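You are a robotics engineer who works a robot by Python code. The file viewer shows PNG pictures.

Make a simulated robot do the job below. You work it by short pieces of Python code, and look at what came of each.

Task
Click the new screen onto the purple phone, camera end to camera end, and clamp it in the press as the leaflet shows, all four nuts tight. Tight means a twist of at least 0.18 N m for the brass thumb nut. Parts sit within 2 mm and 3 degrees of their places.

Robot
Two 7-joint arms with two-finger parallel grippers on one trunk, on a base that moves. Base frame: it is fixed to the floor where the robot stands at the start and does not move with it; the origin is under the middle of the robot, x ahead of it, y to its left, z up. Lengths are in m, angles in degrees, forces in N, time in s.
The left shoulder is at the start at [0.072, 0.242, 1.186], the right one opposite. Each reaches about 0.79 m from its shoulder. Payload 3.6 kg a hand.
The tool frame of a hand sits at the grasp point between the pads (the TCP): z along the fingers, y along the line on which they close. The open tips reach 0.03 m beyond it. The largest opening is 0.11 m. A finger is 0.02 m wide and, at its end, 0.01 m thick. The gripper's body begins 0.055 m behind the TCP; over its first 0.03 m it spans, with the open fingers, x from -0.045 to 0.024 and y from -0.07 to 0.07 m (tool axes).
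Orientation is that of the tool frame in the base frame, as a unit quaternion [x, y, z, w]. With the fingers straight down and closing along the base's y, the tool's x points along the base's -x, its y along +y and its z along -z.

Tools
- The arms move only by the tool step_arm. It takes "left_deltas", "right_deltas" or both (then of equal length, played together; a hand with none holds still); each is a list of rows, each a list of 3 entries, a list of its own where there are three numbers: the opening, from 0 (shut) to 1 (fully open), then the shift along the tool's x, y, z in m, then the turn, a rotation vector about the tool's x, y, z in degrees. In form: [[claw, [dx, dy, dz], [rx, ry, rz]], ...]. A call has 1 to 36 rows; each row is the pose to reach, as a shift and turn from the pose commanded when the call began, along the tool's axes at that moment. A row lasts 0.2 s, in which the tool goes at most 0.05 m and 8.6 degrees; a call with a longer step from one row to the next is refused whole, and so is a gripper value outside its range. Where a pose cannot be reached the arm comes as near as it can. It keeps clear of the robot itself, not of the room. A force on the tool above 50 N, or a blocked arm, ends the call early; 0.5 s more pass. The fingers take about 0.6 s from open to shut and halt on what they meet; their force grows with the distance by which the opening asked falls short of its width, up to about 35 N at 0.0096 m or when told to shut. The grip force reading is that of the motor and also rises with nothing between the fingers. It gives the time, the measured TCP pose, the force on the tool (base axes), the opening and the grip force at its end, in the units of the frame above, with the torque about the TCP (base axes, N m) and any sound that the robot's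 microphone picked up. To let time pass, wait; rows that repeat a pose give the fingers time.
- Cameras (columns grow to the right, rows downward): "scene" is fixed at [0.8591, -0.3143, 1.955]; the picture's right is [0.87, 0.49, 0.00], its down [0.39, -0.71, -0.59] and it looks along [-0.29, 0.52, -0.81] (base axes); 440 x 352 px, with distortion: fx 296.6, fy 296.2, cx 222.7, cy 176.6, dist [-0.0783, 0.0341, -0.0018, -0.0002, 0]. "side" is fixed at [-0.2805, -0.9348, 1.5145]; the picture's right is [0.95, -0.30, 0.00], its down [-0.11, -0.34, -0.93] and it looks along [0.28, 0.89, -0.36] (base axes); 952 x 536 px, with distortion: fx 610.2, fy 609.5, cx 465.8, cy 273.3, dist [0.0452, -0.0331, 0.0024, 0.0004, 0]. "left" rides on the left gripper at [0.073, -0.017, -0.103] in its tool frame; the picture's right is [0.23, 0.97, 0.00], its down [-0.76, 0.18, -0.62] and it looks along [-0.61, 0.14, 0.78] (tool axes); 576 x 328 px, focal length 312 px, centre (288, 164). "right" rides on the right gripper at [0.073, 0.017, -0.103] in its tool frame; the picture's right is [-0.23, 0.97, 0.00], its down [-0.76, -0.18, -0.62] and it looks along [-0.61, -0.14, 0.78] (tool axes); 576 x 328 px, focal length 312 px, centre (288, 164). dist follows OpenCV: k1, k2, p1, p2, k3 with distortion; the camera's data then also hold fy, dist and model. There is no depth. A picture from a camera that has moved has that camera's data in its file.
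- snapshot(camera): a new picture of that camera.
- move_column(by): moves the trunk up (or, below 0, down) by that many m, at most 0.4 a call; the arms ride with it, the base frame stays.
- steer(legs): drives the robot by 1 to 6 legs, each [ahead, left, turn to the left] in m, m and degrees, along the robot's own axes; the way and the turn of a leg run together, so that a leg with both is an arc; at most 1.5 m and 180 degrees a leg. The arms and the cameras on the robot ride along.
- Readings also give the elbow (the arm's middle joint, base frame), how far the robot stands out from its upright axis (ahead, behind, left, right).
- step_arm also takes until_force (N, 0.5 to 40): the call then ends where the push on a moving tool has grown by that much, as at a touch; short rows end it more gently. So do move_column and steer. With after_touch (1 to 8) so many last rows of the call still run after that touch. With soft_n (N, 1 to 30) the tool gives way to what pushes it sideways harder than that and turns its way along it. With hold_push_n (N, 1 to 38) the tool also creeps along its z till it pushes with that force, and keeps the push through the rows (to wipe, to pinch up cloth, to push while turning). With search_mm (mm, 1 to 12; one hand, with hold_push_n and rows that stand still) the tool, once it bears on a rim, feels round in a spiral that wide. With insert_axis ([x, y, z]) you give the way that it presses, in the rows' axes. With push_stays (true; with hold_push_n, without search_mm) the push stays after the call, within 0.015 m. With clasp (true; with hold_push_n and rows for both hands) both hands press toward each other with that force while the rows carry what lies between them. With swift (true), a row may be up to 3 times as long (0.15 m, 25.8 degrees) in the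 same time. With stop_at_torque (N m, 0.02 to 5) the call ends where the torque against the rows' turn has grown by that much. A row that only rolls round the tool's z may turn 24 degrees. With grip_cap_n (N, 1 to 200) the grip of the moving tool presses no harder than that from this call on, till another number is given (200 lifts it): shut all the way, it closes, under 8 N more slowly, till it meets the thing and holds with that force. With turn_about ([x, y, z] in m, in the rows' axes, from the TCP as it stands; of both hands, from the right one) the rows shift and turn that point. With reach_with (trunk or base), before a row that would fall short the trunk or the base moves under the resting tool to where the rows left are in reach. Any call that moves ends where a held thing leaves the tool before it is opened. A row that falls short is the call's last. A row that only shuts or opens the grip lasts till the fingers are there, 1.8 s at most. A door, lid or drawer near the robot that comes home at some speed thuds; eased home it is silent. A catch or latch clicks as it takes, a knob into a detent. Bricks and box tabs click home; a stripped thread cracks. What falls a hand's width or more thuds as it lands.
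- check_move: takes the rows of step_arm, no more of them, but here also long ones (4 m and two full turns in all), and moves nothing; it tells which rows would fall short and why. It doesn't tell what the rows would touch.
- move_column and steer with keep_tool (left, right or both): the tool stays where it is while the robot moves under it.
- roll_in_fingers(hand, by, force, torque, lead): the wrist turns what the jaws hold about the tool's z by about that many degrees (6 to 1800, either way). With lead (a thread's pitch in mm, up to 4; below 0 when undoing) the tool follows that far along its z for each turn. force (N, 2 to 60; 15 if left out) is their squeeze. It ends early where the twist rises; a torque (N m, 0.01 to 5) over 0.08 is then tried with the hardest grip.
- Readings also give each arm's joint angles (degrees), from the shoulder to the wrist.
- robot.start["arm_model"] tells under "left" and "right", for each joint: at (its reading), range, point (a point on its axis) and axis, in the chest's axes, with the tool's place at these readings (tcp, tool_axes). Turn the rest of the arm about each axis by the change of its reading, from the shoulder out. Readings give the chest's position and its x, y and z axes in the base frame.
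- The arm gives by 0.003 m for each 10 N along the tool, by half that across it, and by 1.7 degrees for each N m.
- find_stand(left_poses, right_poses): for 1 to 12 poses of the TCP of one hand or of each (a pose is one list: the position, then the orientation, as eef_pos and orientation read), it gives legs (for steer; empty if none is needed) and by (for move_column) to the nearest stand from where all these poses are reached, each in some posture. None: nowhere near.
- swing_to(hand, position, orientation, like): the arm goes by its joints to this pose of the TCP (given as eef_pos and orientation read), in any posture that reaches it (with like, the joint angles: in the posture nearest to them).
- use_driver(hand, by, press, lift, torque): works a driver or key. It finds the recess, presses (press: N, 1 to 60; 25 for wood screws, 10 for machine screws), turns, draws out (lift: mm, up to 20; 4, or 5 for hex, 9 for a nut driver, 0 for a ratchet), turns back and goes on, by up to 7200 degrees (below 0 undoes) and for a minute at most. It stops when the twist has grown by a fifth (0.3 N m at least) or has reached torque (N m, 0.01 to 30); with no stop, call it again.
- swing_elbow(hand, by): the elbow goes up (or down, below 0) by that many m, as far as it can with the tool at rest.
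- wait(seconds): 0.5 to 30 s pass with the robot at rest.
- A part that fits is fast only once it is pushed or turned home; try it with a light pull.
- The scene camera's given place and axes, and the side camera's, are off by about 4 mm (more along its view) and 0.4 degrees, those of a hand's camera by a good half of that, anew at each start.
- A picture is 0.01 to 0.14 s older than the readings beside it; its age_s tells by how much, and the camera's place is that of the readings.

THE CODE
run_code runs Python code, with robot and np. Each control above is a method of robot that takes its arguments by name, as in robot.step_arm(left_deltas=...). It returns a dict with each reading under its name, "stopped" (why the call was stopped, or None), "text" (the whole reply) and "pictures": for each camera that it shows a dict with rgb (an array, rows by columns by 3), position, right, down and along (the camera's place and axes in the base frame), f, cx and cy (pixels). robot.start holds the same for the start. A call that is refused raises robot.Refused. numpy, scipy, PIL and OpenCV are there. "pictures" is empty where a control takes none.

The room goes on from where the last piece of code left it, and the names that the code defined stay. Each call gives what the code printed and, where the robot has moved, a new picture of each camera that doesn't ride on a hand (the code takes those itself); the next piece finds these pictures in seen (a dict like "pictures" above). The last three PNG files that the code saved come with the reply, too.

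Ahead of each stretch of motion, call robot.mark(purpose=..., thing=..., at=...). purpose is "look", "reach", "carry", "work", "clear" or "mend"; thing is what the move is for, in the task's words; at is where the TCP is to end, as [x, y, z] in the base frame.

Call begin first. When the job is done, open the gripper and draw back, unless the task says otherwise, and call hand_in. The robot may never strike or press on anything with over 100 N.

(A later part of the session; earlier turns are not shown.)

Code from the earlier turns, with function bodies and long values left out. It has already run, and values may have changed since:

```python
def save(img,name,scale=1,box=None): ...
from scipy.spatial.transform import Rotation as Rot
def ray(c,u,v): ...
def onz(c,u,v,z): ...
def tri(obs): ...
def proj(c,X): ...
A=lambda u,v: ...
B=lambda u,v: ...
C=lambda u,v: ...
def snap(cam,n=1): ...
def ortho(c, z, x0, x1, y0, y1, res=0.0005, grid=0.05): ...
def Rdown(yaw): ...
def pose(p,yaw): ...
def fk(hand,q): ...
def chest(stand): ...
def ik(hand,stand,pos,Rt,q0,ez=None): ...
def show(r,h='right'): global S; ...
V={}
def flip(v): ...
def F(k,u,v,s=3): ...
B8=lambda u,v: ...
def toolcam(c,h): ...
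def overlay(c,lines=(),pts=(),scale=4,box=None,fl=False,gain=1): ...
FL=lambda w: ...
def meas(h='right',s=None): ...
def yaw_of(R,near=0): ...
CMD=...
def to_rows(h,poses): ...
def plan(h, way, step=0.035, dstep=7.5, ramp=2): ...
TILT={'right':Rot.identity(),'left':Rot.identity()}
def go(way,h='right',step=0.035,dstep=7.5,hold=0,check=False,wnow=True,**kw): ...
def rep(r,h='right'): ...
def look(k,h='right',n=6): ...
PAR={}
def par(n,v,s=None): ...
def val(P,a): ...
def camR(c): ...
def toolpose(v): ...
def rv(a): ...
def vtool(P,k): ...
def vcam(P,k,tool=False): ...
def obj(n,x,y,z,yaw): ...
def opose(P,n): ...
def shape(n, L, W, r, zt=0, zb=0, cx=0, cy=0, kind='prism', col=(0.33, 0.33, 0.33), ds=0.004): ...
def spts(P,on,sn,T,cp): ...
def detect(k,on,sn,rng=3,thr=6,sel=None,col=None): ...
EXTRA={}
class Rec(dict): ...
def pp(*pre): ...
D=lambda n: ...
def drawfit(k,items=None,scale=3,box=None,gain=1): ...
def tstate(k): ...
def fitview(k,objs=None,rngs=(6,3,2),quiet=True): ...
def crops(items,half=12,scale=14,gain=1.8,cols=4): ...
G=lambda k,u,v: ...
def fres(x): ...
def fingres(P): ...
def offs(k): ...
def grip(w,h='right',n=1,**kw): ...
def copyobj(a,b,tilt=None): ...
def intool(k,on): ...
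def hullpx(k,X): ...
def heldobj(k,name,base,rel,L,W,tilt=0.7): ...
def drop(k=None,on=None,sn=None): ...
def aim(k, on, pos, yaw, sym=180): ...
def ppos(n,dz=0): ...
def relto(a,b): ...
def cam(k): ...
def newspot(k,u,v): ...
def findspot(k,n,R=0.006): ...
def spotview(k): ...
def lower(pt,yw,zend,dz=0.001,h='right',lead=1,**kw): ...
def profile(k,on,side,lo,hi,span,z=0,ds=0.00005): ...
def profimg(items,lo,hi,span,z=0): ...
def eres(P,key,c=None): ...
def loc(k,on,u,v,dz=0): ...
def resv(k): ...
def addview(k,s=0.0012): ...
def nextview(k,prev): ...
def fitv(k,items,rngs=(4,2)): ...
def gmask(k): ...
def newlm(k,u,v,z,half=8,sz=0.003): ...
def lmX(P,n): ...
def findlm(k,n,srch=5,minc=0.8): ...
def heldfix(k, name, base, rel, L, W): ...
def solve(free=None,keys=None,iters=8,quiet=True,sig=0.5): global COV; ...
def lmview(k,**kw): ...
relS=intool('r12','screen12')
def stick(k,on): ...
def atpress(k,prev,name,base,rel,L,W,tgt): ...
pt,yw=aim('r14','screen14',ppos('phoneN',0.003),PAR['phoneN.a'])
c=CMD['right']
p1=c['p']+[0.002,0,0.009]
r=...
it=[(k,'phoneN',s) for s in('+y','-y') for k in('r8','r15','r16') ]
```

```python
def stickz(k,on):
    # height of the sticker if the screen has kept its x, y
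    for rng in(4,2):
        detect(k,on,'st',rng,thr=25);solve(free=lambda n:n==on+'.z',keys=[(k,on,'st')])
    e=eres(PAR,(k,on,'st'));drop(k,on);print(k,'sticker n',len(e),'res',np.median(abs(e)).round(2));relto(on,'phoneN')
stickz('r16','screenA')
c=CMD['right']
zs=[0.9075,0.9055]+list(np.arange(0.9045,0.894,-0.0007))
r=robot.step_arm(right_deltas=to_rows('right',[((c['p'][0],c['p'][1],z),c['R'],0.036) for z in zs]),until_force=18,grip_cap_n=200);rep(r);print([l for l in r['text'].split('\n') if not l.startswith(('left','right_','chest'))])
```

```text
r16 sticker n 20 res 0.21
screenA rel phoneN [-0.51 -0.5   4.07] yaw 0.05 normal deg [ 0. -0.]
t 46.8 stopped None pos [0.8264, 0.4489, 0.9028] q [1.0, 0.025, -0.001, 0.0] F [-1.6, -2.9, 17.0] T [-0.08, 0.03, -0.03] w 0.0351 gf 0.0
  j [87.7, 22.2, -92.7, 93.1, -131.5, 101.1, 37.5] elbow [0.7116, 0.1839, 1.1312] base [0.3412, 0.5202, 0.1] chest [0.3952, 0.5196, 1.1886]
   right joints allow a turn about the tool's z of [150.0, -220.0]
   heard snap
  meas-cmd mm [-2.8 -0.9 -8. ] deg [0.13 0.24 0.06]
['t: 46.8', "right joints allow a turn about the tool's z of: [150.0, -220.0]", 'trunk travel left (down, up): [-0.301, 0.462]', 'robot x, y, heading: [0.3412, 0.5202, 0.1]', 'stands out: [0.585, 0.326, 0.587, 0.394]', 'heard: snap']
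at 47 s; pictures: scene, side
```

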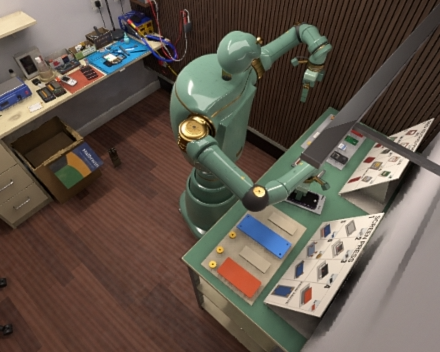

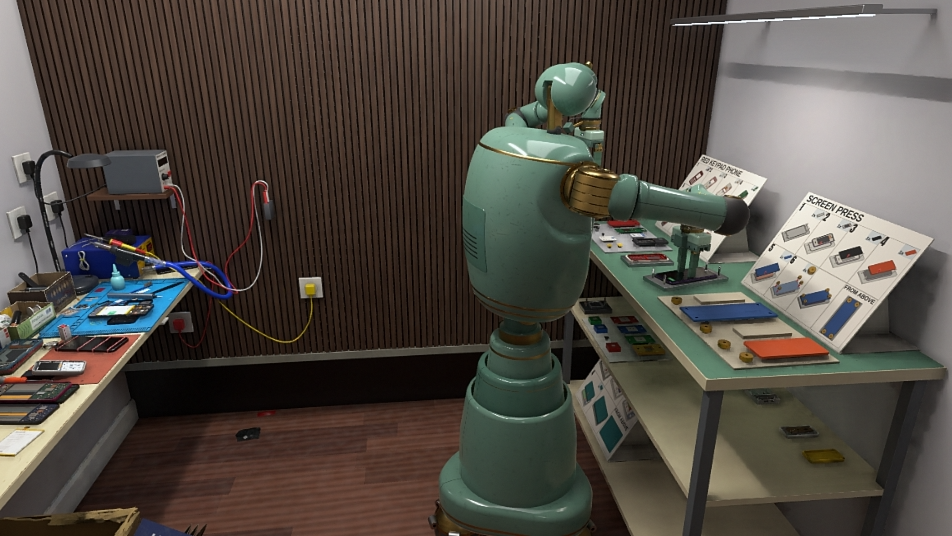

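```python
CMD['right']['p'][2]=zs[-1]
def locpress(k,prev,rim=True):
    nextview(k,prev)
    for rng in(4,2):
        if rim: detect(k,'press','rimo',rng,thr=20)
        detect(k,'press','base',rng,thr=10);lmview(k,srch=rng);solve(iters=5)
    resv(k);tstate(k)
locpress('r17','r16');copyobj('screen15','screenB',0.5);stickz('r17','screenB');print('tip above floor',(vtool(PAR,'r17')[0][2]-PAR['g.z']-PAR['phoneN.z'])*1000)
save(overlay(cam('r17'),scale=5,box=(120,0,420,220),fl=True,gain=1.6),'a.png')
it=[(k,'phoneN',s) for s in('+y','-y') for k in('r8','r16','r17') ]
save(profimg(it,0.031,0.043,0.06,0.0025),'b.png')
```

```text
press/rimo:25,0.10 press/base:26,0.01
r17 tool [827.4 448.6 902.5] yaw -177.08 tilt [-0.01  0.01  0.  ] | minus cmd [-1.8 -1.3  7.8] [0.12 0.14 0.12]
r17 sticker n 7 res 0.08
screenB rel phoneN [-0.52 -0.5   3.36] yaw 0.05 normal deg [ 0. -0.]
tip above floor 3.060347270846364
at 47 s; pictures: a.png, b.png
```

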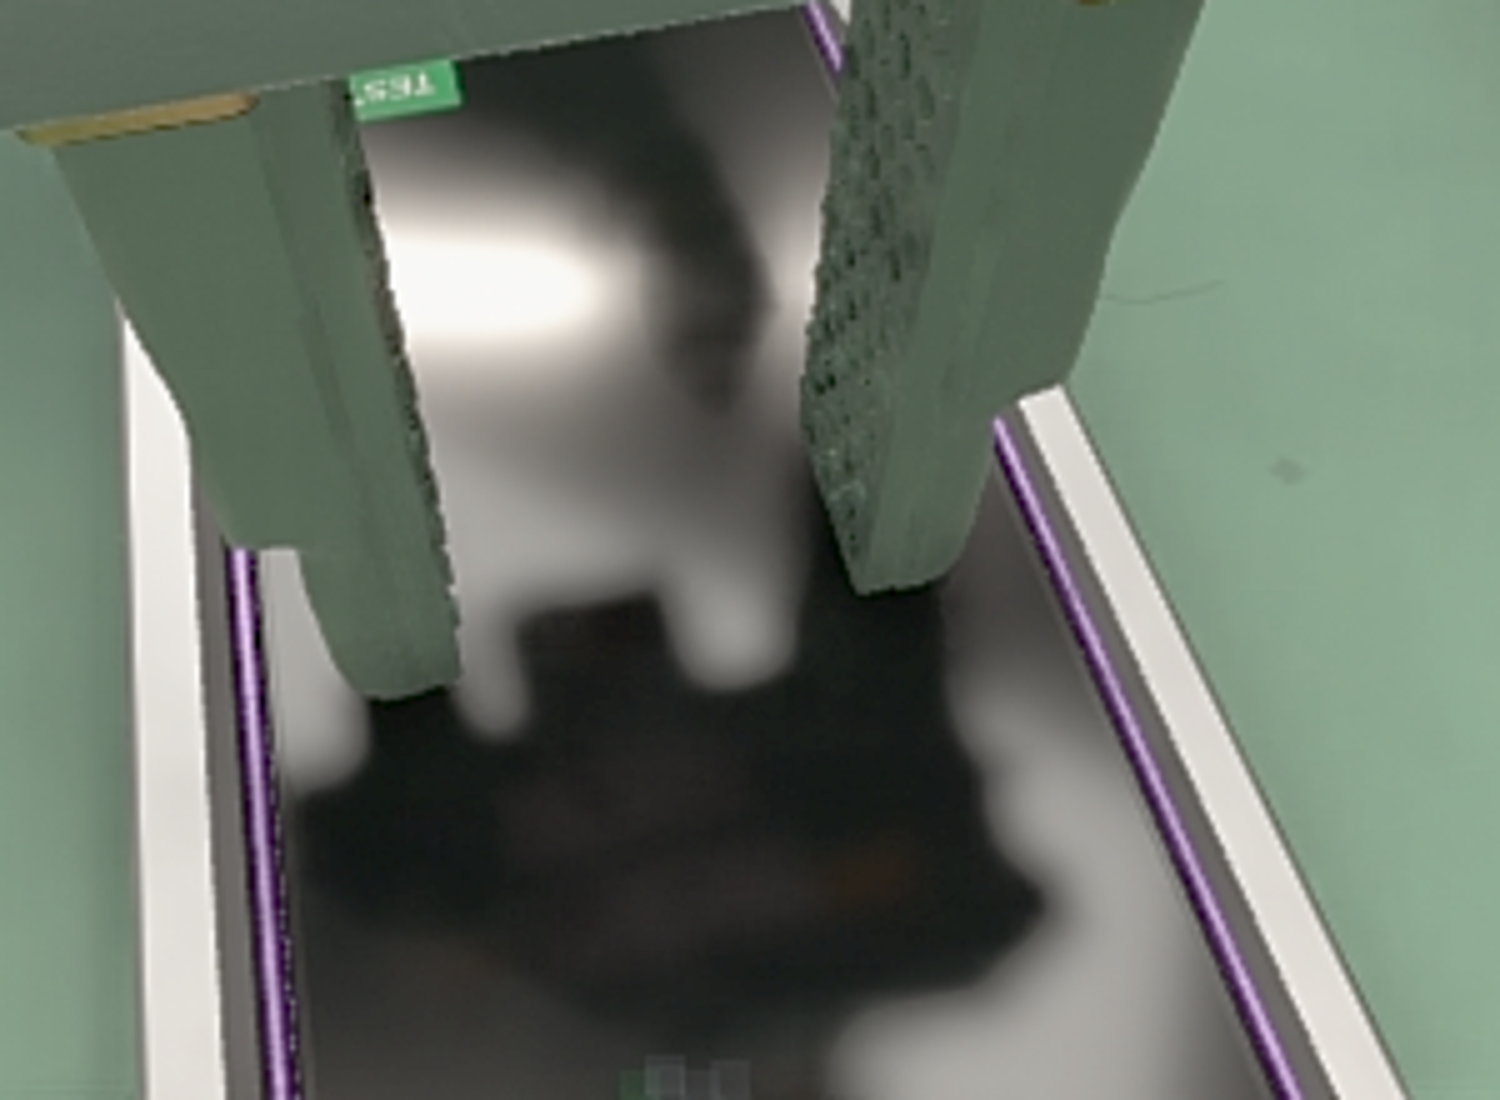

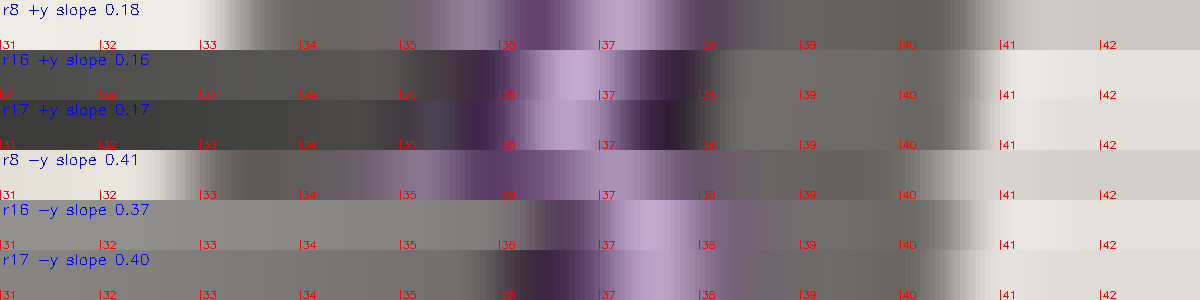

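```python
TILT['right']=Rot.from_rotvec([-0.08,-0.17,0],degrees=True)
robot.mark(purpose='reach',thing='red pad',at=[0.756,0.006,0.897])
p0=CMD['right']['p'];y0=CMD['right']['yaw']
r=go([(p0+[0,0,0.022],y0,0.036),((0.832,0.44,0.955),-178,0.085)],step=0.024,wnow=False)
locpress('r18','r16');copyobj('screen15','screenC',0.5);stickz('r18','screenC')
save(overlay(cam('r18'),scale=6,box=(150,0,400,220),fl=True,gain=1.4),'a.png')
save(profimg([(k,'phoneN',s) for s in('+y','-y') for k in('r9','r18') ],0.031,0.043,0.06,0.0025),'b.png')
save(profimg([(k,'phoneN','+x') for k in('r9','r18') ],0.074,0.086,0.022,0.0025),'c.png')
```

```text
t 48.2 stopped None pos [0.8291, 0.4388, 0.9563] q [1.0, 0.018, 0.002, -0.002] F [-0.6, -0.1, 0.2] T [-0.01, -0.01, 0.0] w 0.0853 gf 0.1
  j [93.7, 24.6, -90.9, 96.3, -128.2, 105.8, 36.2] elbow [0.7081, 0.1741, 1.1606] base [0.3412, 0.5203, 0.1] chest [0.3976, 0.5186, 1.1871]
   right joints allow a turn about the tool's z of [150.0, -210.0]
  meas-cmd mm [-2.9 -1.2  1.3] deg [ 0.31 -0.06  0.06]
press/rimo:89,0.07 press/base:109,0.08
r18 tool [830.7 438.9 955.7] yaw -177.89 tilt [ 0.17 -0.23  0.  ] | minus cmd [-1.3 -1.1  0.7] [ 0.25 -0.06  0.12]
r18 sticker n 33 res 0.13
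screenC rel phoneN [-0.54 -0.49  3.36] yaw 0.05 normal deg [ 0. -0.]
at 48 s; pictures: scene, side, a.png, b.png, c.png
```

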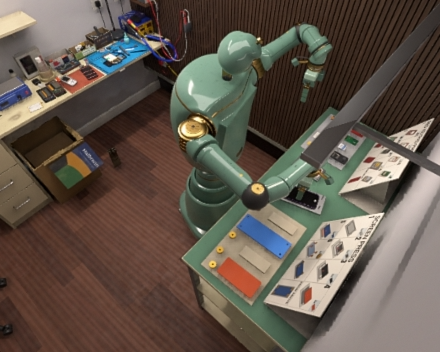

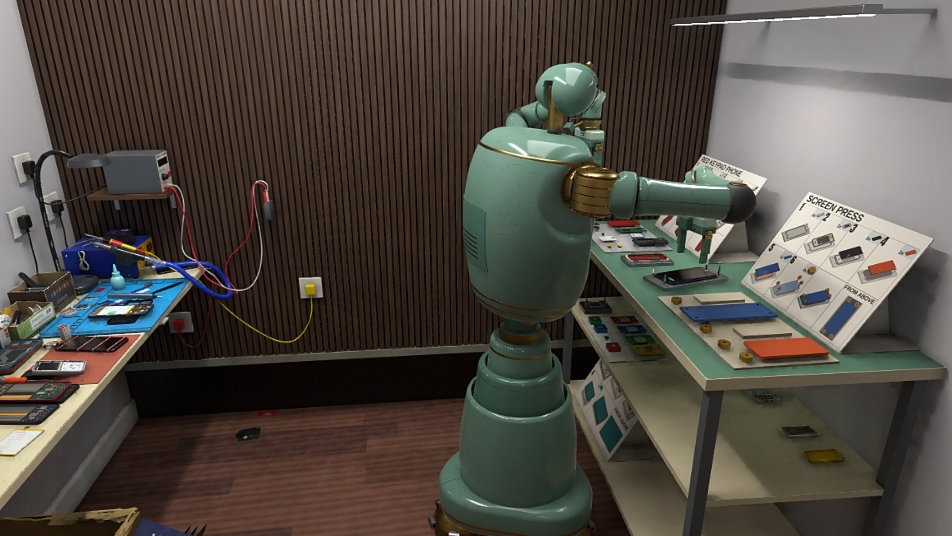

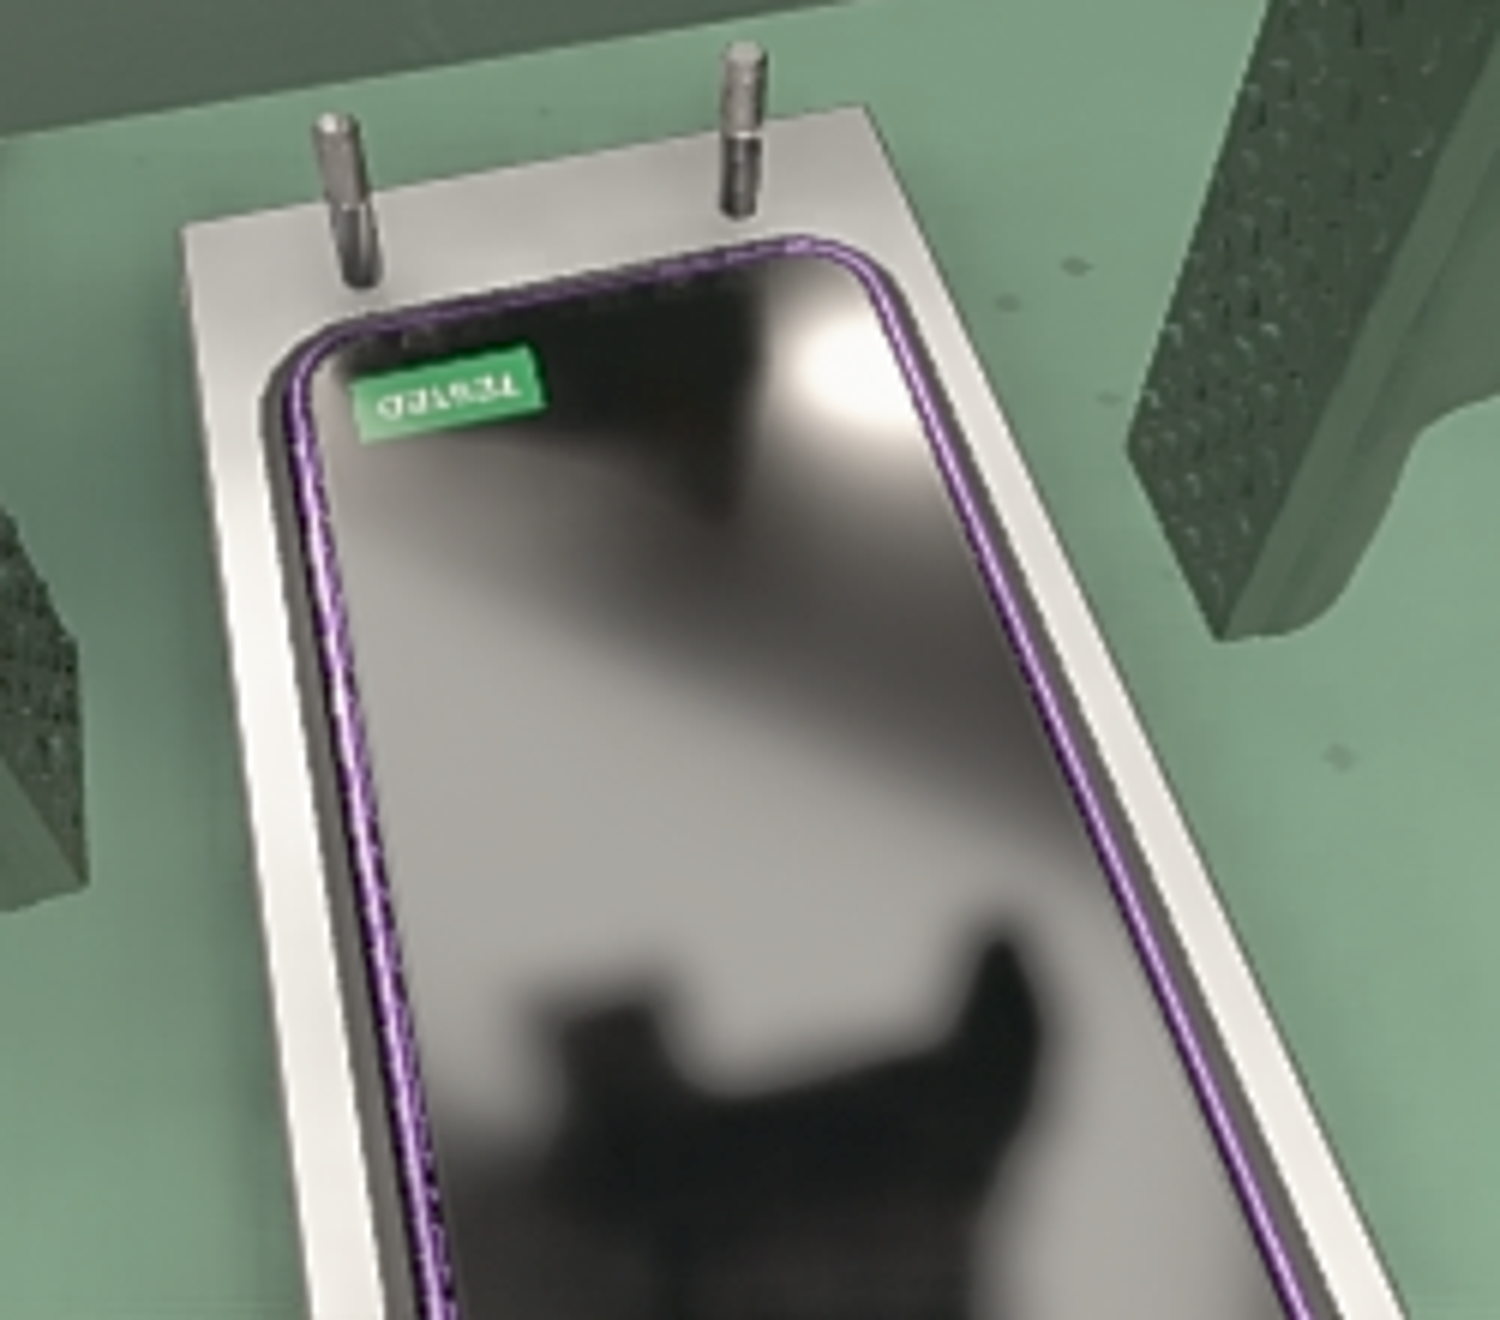

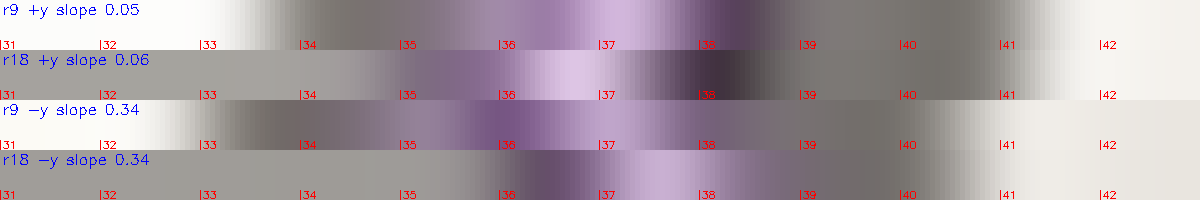

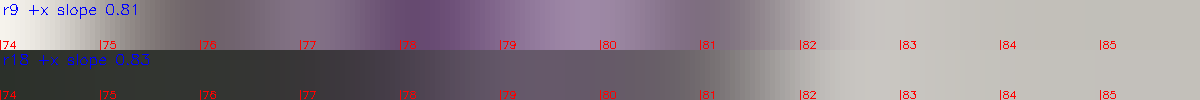

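```python
dp,dy=offs('r10')
way=[(ppos('pad',0.088)-dp,PAR['pad.a']-180-dy,0.085)]
go(way,check=True,step=0.045)
r=go(way,step=0.045);nextview('r19','r10')
fitv('r19',[('pad','pdt',15),('plate','plt',12),('plate','hFR',30),('plate','hFL',30),('plate','hNR',30)],rngs=(5,3,2));pp('pad.','d.pd','r19.')
save(drawfit('r19',gain=1.2),'a.png')
```

```text
12 every row is in reach
t 51.2 stopped None pos [0.7575, 0.0058, 0.9595] q [0.996, -0.093, 0.0, -0.001] F [0.2, -0.2, 0.3] T [0.03, -0.02, -0.01] w 0.0853 gf 0.1
  j [93.4, 85.2, -90.9, 98.1, -122.6, 101.5, -7.9] elbow [0.4694, -0.0341, 1.178] base [0.3412, 0.5203, 0.1] chest [0.3975, 0.5184, 1.1871]
   right joints allow a turn about the tool's z of [180.0, -160.0]
  meas-cmd mm [-3.  -1.   0.1] deg [ 0.19  0.16 -0.18]
pad/pdt:82,0.08 plate/plt:48,0.10
r19 tool [758.9   5.6 960.9] yaw -190.68 tilt [ 0.17 -0.06  0.  ] | minus cmd [-1.6 -1.2  1.5] [ 0.25  0.11 -0.18]
pad. x=758.35(0.43) y=5.66(0.44) z=872.69(0.71) a=-10.58(0.10)
d.pd L=157.14(0.37) W=71.65(0.20) r=6.84(0.42) T=5.01(0.30)
r19. x=1.03(0.55) rx=0.08(0.06) y=0.41(0.48) ry=0.03(0.06) z=0.61(0.33) rz=-0.00(0.06)
at 51 s; pictures: scene, side, a.png
```

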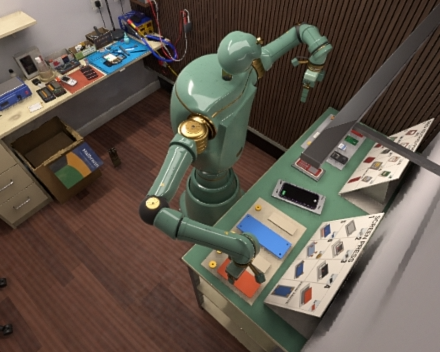

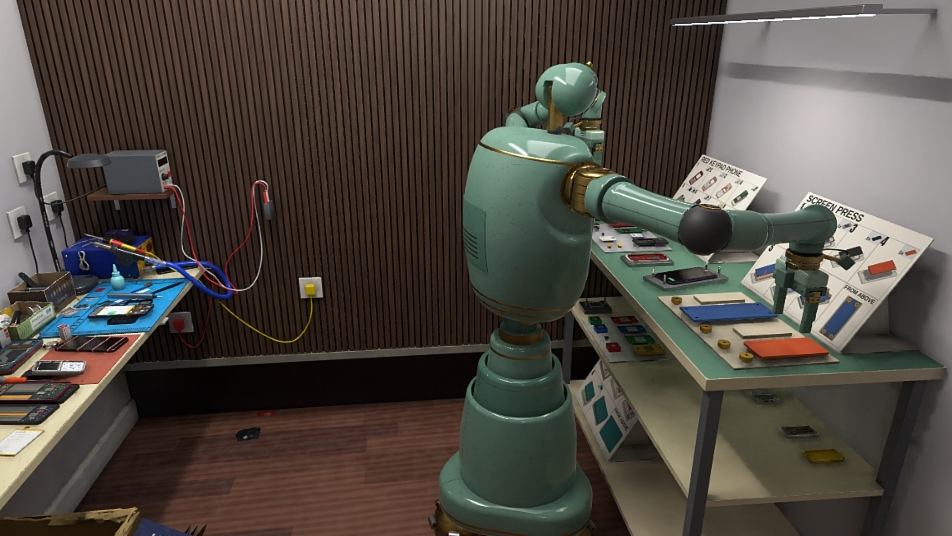

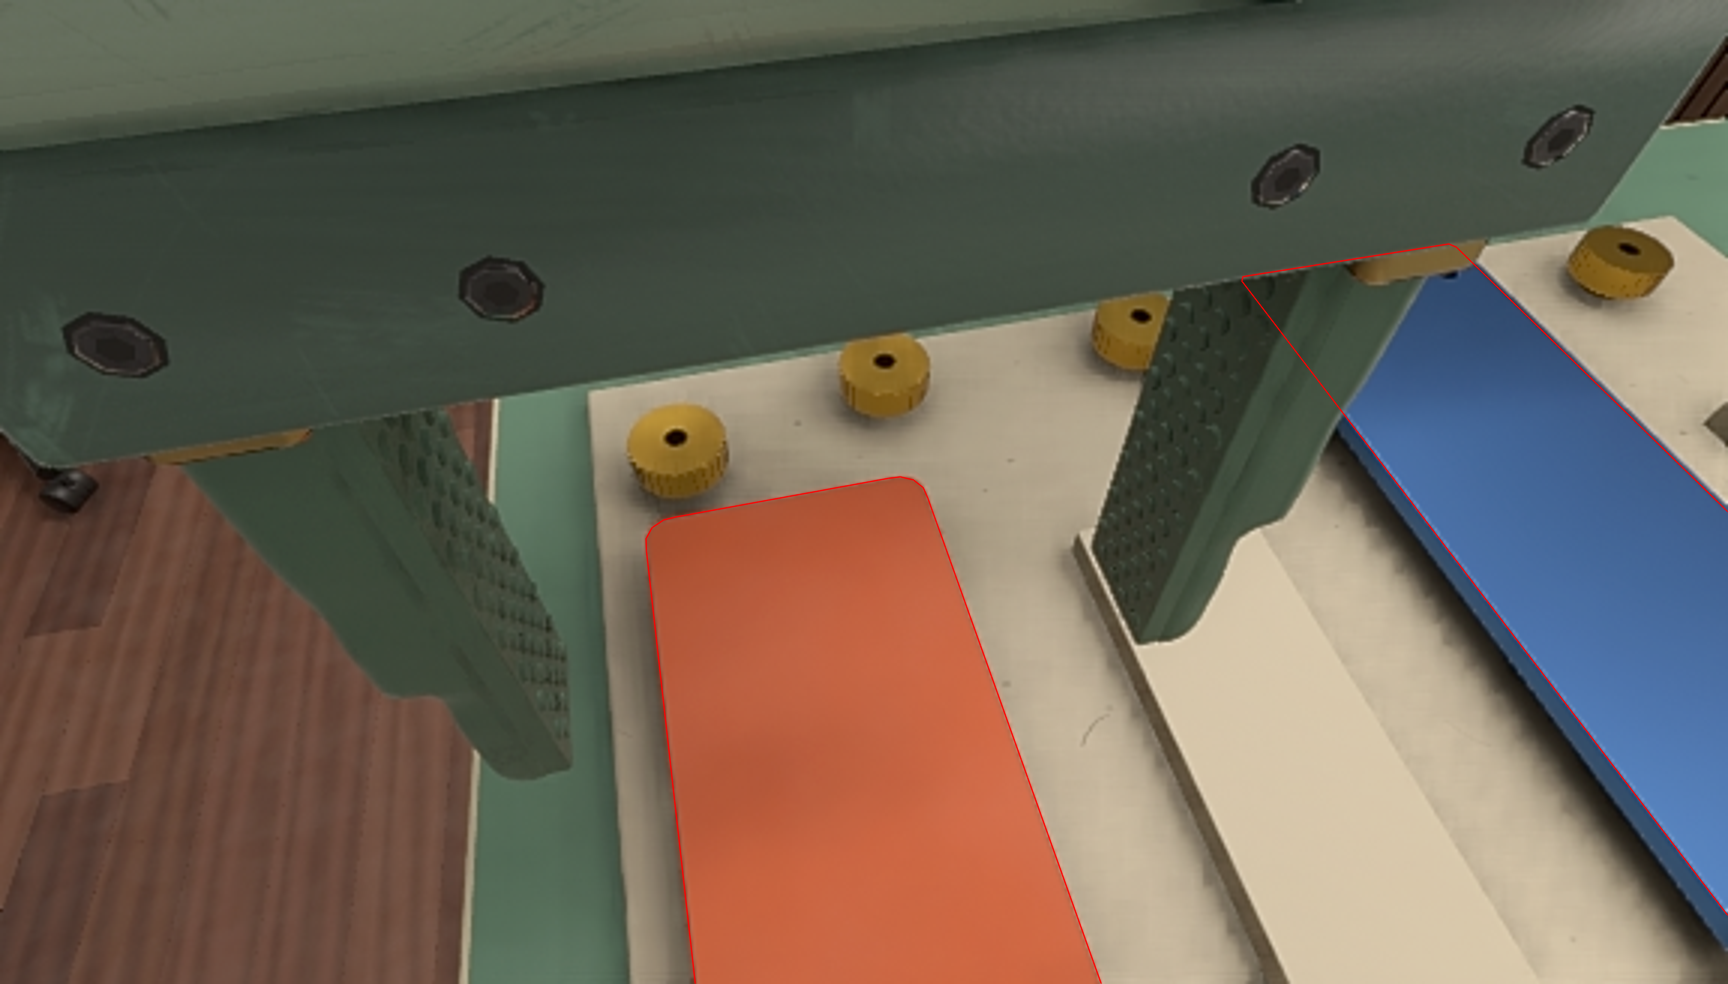

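```python
for a in [(1079,541,.864,5),(1094,727,.854,8),(1006,684,.854,4),(1572,938,.854,4),(797,423,.854,4),(1011,460,.854,4)]: newlm('r19',*a)
print(lmview('r19'),lmview('r10'),lmview('r11'))
dp,dy=offs('r19')
tgt=ppos('pad');tgt[2]=0.8685+PAR['g.z']
r=go([(tgt-dp,PAR['pad.a']-180-dy,0.085)],step=0.02)
r=grip(0,grip_cap_n=13)
nextview('r20','r19');copyobj('pad','pad20',0.05)
EXTRA['tie20']=lambda P:np.array([(P['pad20.z']-P['pad.z'])/0.0001,(P['pad20.x']-P['pad.x'])/0.0002])
print(lmview('r20'));fitv('r20',[('pad20','pdt',15),('plate','plt',12)]);relP=intool('r20','pad20');relto('pad20','pad');pp('pad.','d.pd','r20.')
save(drawfit('r20',gain=1.2),'a.png')
```

```text
{'lm17': 1.0, 'lm18': 1.0, 'lm19': 1.0, 'lm20': 1.0, 'lm21': 1.0, 'lm22': 1.0} {'lm6': 0.87, 'lm22': 0.96} {}
t 52.9 stopped None pos [0.7572, 0.0053, 0.8959] q [0.996, -0.093, 0.0, 0.0] F [0.2, 0.4, -0.5] T [-0.03, -0.02, 0.03] w 0.0853 gf 0.1
  j [85.4, 83.0, -93.5, 95.5, -118.9, 87.8, -2.0] elbow [0.4799, -0.0287, 1.1691] base [0.3412, 0.5203, 0.1] chest [0.3975, 0.5184, 1.1871]
   right joints allow a turn about the tool's z of [170.0, -170.0]
  meas-cmd mm [-2.7 -1.6 -0.3] deg [ 0.08  0.17 -0.28]
t 54.6 stopped None pos [0.757, 0.0054, 0.8964] q [0.996, -0.094, -0.001, 0.0] F [-1.0, 0.2, 1.7] T [-0.02, 0.02, 0.04] w 0.0717 gf 10.3
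  j [85.4, 82.9, -93.3, 95.4, -119.0, 88.1, -2.1] elbow [0.4839, -0.0275, 1.1675] base [0.3412, 0.5203, 0.1] chest [0.3972, 0.5185, 1.1871]
   left_mean force [-0.03, -0.1, 0.02]
   right_mean force [-0.17, -0.12, 0.53]
   right joints allow a turn about the tool's z of [170.0, -170.0]
  meas-cmd mm [-2.9 -1.5  0.2] deg [ 0.09  0.28 -0.39]
{}
pad20/pdt:40,0.01 plate/plt:15,0.09
r20 tool [758.    6.3 897.8] yaw -190.65 tilt [ 0.01  0.05 -0.  ] | minus cmd [-1.9 -0.6  1.6] [ 0.09  0.22 -0.26]
pad20 in tool [ 0.27  0.04 25.32] [-0.    0.05  0.12]
pad20 rel pad [-0.13  0.68  0.01] yaw -0.21 normal deg [ 0. -0.]
pad. x=758.26(0.43) y=5.50(0.40) z=872.49(0.66) a=-10.57(0.10)
d.pd L=157.22(0.37) W=71.62(0.17) r=6.79(0.41) T=5.16(0.28)
r20. x=0.86(0.89) rx=0.02(0.07) y=1.04(0.54) ry=-0.01(0.06) z=0.58(0.30) rz=0.00(0.07)
at 55 s; pictures: scene, side, a.png
```

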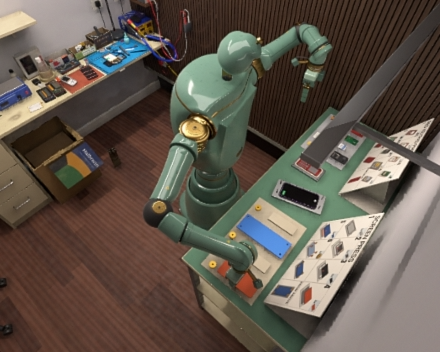

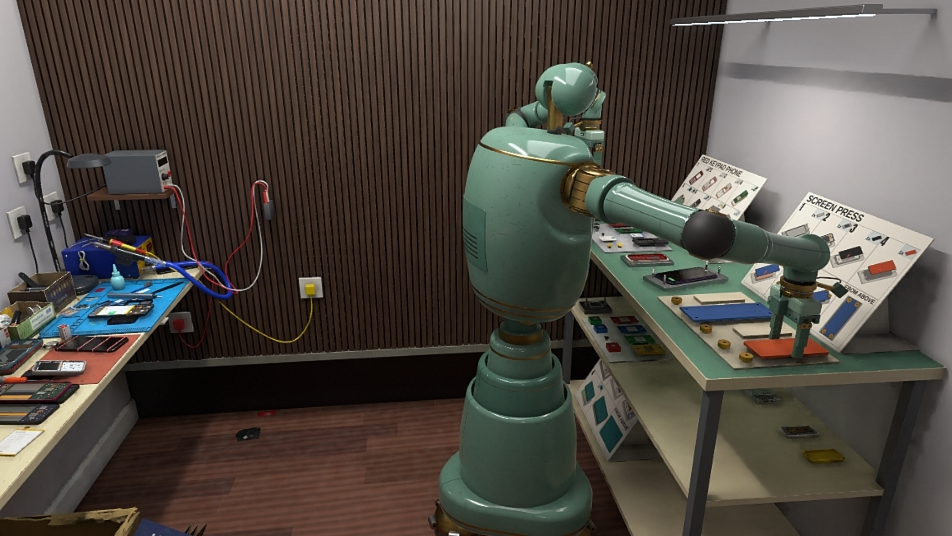

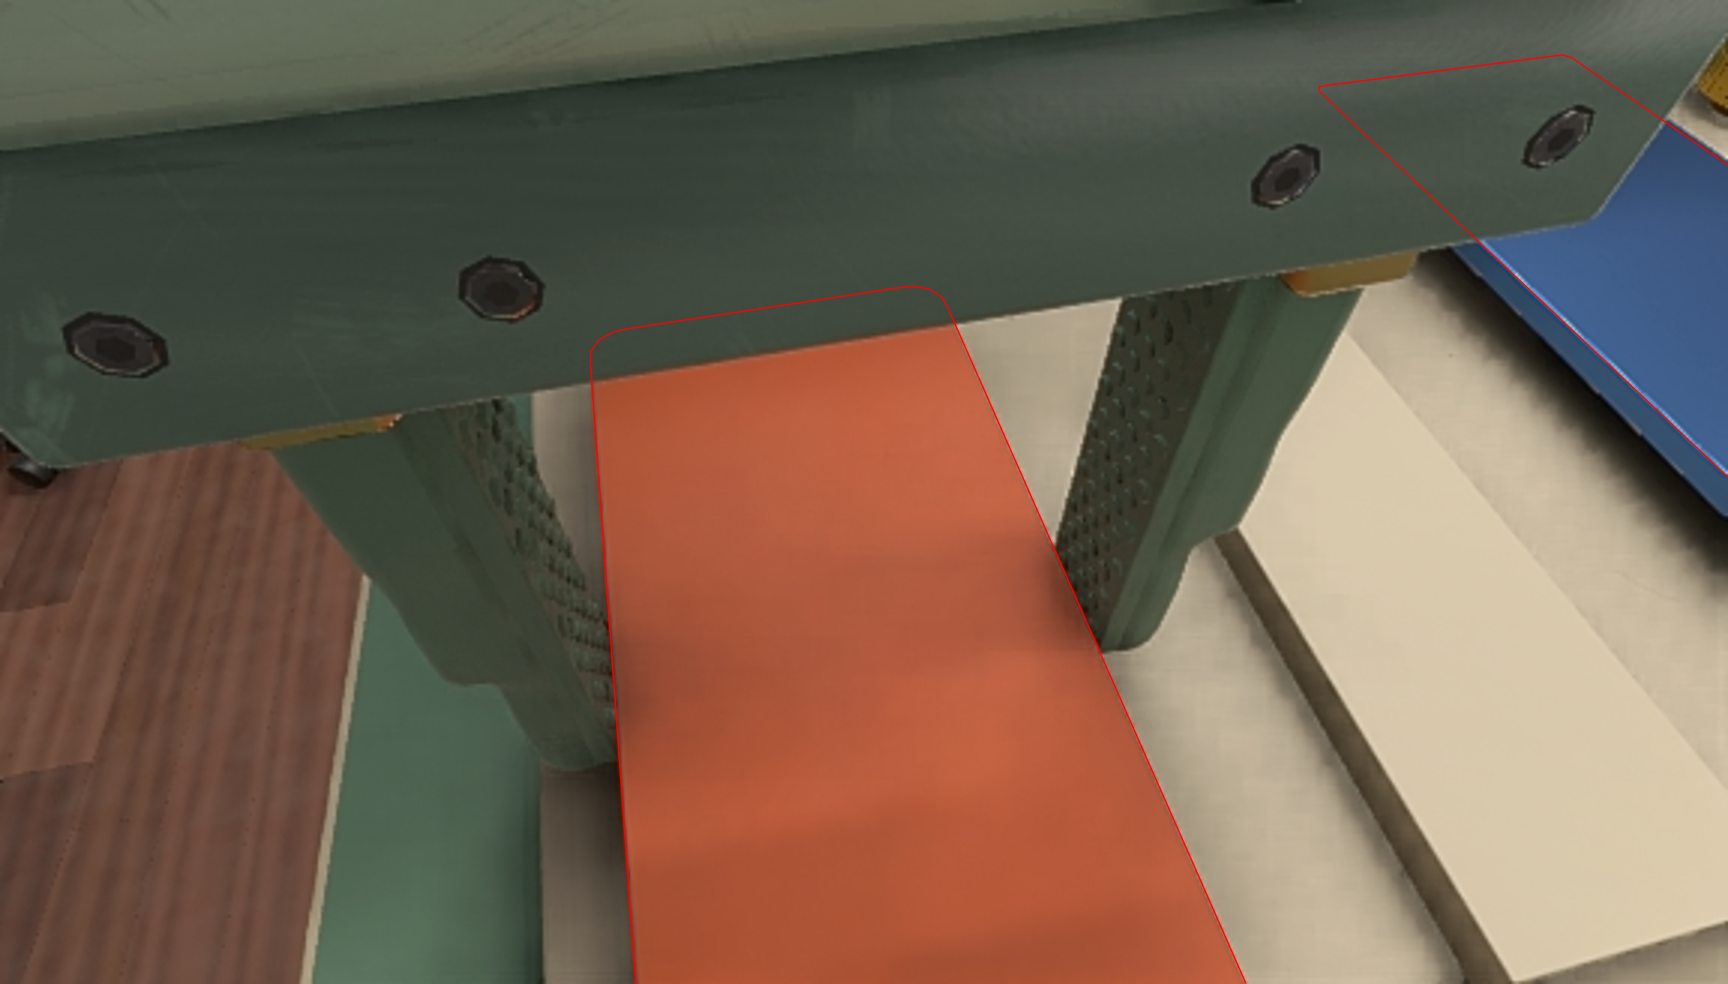

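```python
print(loc('r19','screen',1078,535,-0.003)*1000,loc('r20','screen',1515,981,-0.003)*1000,loc('r20','screen',1727,921,-0.003)*1000)
tg=(ppos('press')+ppos('screenC'))/2;tg[2]=PAR['phoneN.z']+0.003+0.0058;print(tg)
dp,dy=offs('r13');dp=(dp+offs('r14')[0])/2
yw=PAR['press.a']-180-0.05-dy
pt=tg+[0,0,0.004]-Rdown(yw).apply(relP[0])-dp;print(pt,yw)
p0=CMD['right']['p'];y0=CMD['right']['yaw']
robot.mark(purpose='carry',thing='red pad',at=[0.828,0.449,0.904])
r=go([(p0+[0,0,0.02],y0,0),((0.768,0.06,0.94),y0+2,0),(pt+[-0.003,-0.04,0.032],yw,0),(pt+[0,0,0.014],yw,0),(pt,yw,0)],step=0.032,hold=1)
atpress('r21','r14','pad21','pad',relP,.157,.072,'press')
save(drawfit('r21',[('pad21','pdt'),('press','base'),('press','rimo')],gain=1.2),'a.png')
```

```text
[-66.2872 -23.8403  -3.    ] [ 52.2381 -25.6195  -3.    ] [53.1106  6.2792 -3.    ]
[0.8281 0.4491 0.8788]
[0.8297 0.4503 0.9079] -177.08447256732566
t 58.9 stopped None pos [0.8279, 0.4508, 0.907] q [1.0, 0.024, 0.0, 0.001] F [0.0, 0.1, -0.6] T [0.02, 0.0, -0.01] w 0.0717 gf 10.6
  j [89.5, 22.2, -93.4, 93.8, -130.3, 101.0, 38.3] elbow [0.7119, 0.1867, 1.1349] base [0.3412, 0.5203, 0.1] chest [0.3982, 0.5205, 1.186]
   right joints allow a turn about the tool's z of [150.0, -220.0]
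  meas-cmd mm [-1.8  0.5 -0.9] deg [-0.03  0.17 -0.17]
press/rimo:14,0.13 press/base:32,0.08
lm 14 0.04
r21 tool [828.2 449.8 907.5] yaw -177.21 tilt [-0.09 -0.13 -0.  ] | minus cmd [-1.5 -0.5 -0.4] [-0.01  0.04 -0.13]
pad21 rel press [ 0.78  0.77 17.58] yaw -0.32 normal deg [-0.17  0.1 ]
at 59 s; pictures: scene, side, a.png
```

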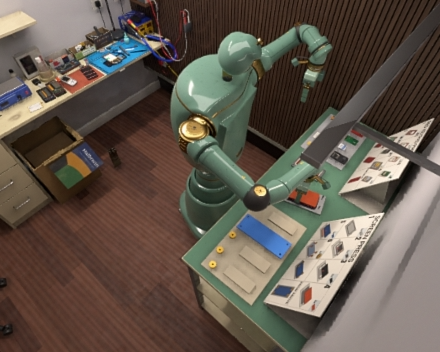

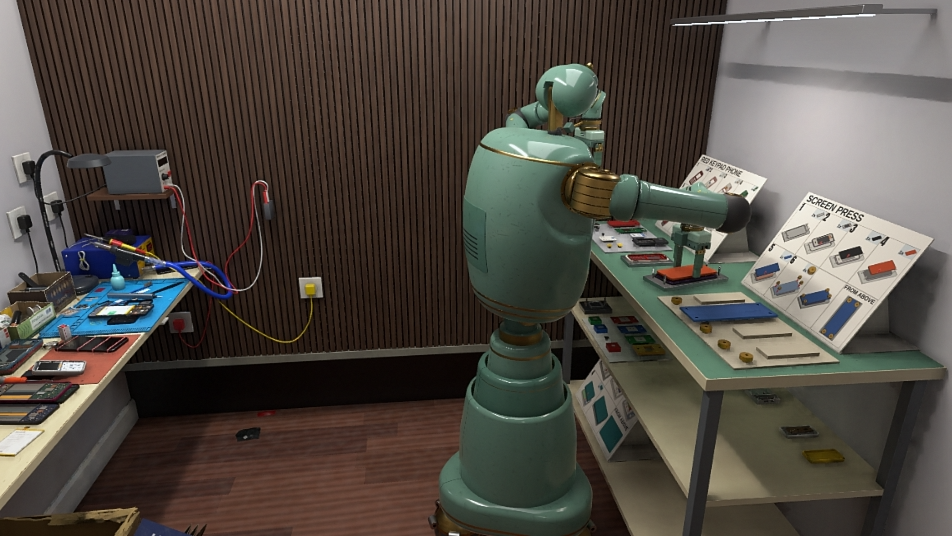

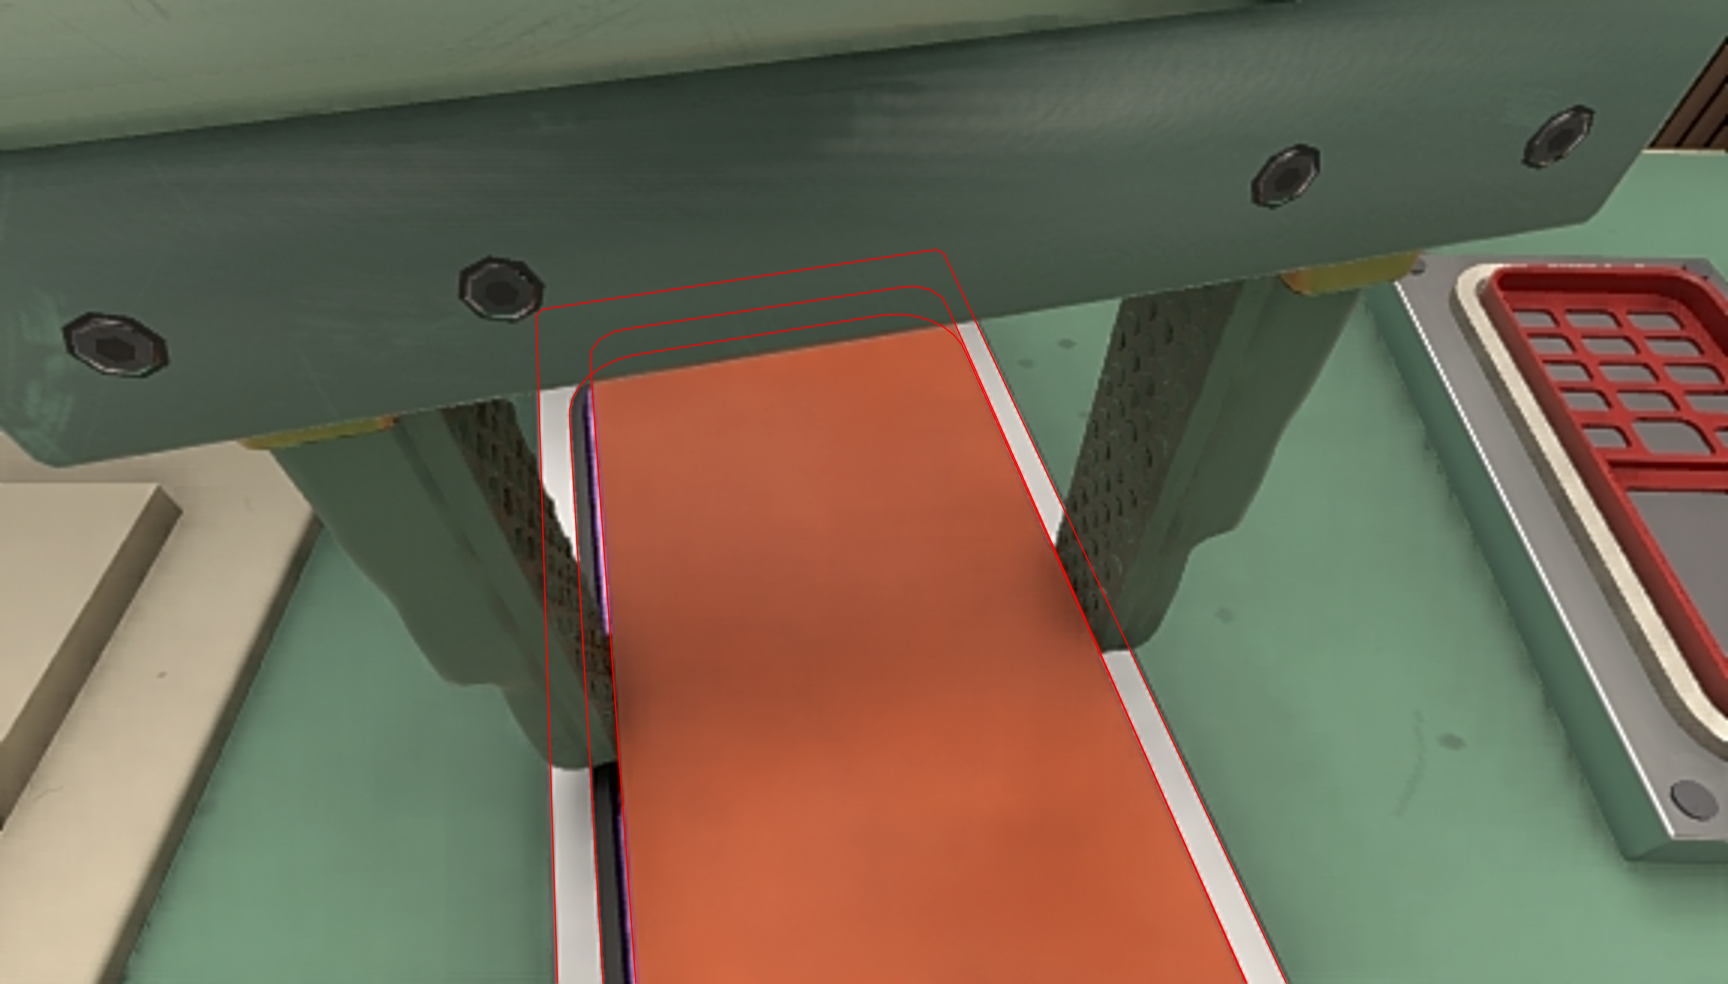

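```python
pt,yw=aim('r21','pad21',tg,PAR['press.a']-0.05);print(pt-CMD['right']['p'],yw)
r=lower(pt,yw,pt[2]-0.003,dz=0.0008,lead=1,until_force=2.5)
atpress('r22','r21','pad22','pad',relP,.157,.072,'press')
```

```text
[-0.0004 -0.0007 -0.0034] -176.81899899645728
t 61.1 stopped stopped in row 8 (right hand): the force on the tool changed by as much as was asked; the commanded pose now lies on the row's line, as far along as the tool got pos [0.8287, 0.4485, 0.9044] q [1.0, 0.029, 0.0, 0.0] F [0.7, -0.1, 0.0] T [0.0, -0.03, -0.01] w 0.0717 gf 10.8
  j [89.2, 22.4, -93.6, 93.8, -130.3, 100.7, 37.9] elbow [0.7133, 0.1881, 1.1334] base [0.3412, 0.5203, 0.1] chest [0.3981, 0.5204, 1.186]
   right joints allow a turn about the tool's z of [150.0, -220.0]
   stopped in row 8 (right hand) the force on the tool changed by as much as was asked; the commanded pose now lies on the row's line, as far along as the tool got
  meas-cmd mm [-0.6 -1.2  2.9] deg [0.08 0.17 0.14]
press/rimo:30,0.05 press/base:31,0.05
lm 14 0.03
r22 tool [827.9 448.6 904.5] yaw -176.70 tilt [-0.13 -0.1  -0.  ] | minus cmd [-1.4 -1.1  3. ] [-0.05  0.07  0.12]
pad22 rel press [ 0.39 -0.47 14.64] yaw 0.20 normal deg [-0.14  0.14]
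at 61 s; pictures: scene, side
```

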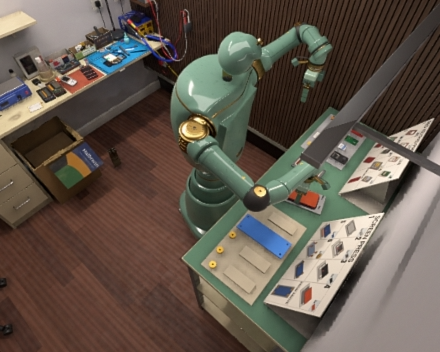

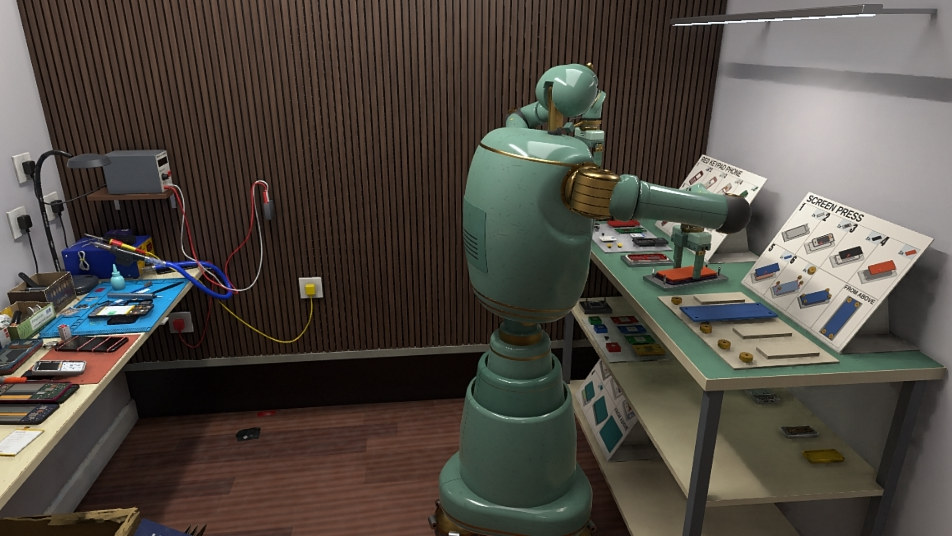

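```python
CMD['right']['p'][2]=0.9047
robot.mark(purpose='clear',thing='red pad',at=[0.83,0.44,0.957])
r=grip(0.088,grip_cap_n=200)
p0=CMD['right']['p'];y0=CMD['right']['yaw']
r=go([(p0+[0,0,0.02],y0,0.092),((0.832,0.44,0.957),-178,0.092)],step=0.03)
nextview('r23','r18');copyobj('pad22','padN',0.02);par('padN.z',PAR['padN.z'],0.0003)
p,R=opose(PAR,'padN');V['r23']['occ']=[hullpx('r23',np.array([(a*.0795,b*.037,z) for a in(1,-1) for b in(1,-1) for z in(0,-0.006)])@R.T+p)]
for rng in(4,2):
    detect('r23','press','rimo',rng,thr=20);detect('r23','press','base',rng,thr=10);lmview('r23',srch=rng);solve(iters=5)
V['r23']['occ']=[];fitv('r23',[('padN','pdt',15)]);relto('padN','press');relto('screenC','press')
save(overlay(cam('r23'),scale=6,box=(150,0,400,220),fl=True,gain=1.2),'a.png')
```

```text
t 61.6 stopped None pos [0.8283, 0.4482, 0.9039] q [1.0, 0.029, 0.0, 0.0] F [-0.3, 0.1, 0.4] T [0.03, 0.01, 0.02] w 0.0882 gf 0.1
  j [89.1, 22.5, -93.6, 93.9, -130.4, 100.6, 38.0] elbow [0.7126, 0.1833, 1.1313] base [0.3412, 0.5203, 0.1] chest [0.3981, 0.5204, 1.186]
   left_mean force [-0.02, 0.15, 0.21]
   right_mean force [0.25, 0.0, -0.04]
   right joints allow a turn about the tool's z of [150.0, -220.0]
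  meas-cmd mm [-1.  -1.5 -0.8] deg [0.08 0.17 0.14]
t 62.8 stopped None pos [0.8305, 0.4401, 0.957] q [1.0, 0.017, 0.001, 0.0] F [-1.1, -0.4, 0.3] T [0.0, 0.01, 0.0] w 0.0925 gf 0.2
  j [95.0, 24.6, -91.8, 96.5, -127.1, 105.5, 36.7] elbow [0.7115, 0.1752, 1.1652] base [0.3412, 0.5203, 0.1] chest [0.3981, 0.5203, 1.186]
   right joints allow a turn about the tool's z of [160.0, -210.0]
  meas-cmd mm [-1.5  0.1  0. ] deg [ 0.08  0.06 -0.05]
press/rimo:59,0.09 press/base:109,0.09 padN/pdt:84,0.09
r23 tool [830.5 438.8 957. ] yaw -177.94 tilt [-0.03 -0.15 -0.  ] | minus cmd [-1.5 -1.2  0. ] [0.05 0.02 0.06]
padN rel press [ 1.91 -0.5  15.15] yaw 0.16 normal deg [ 0. -0.]
screenC rel press [0.55 0.21 9.52] yaw -0.06 normal deg [0. 0.]
at 63 s; pictures: scene, side, a.png
```

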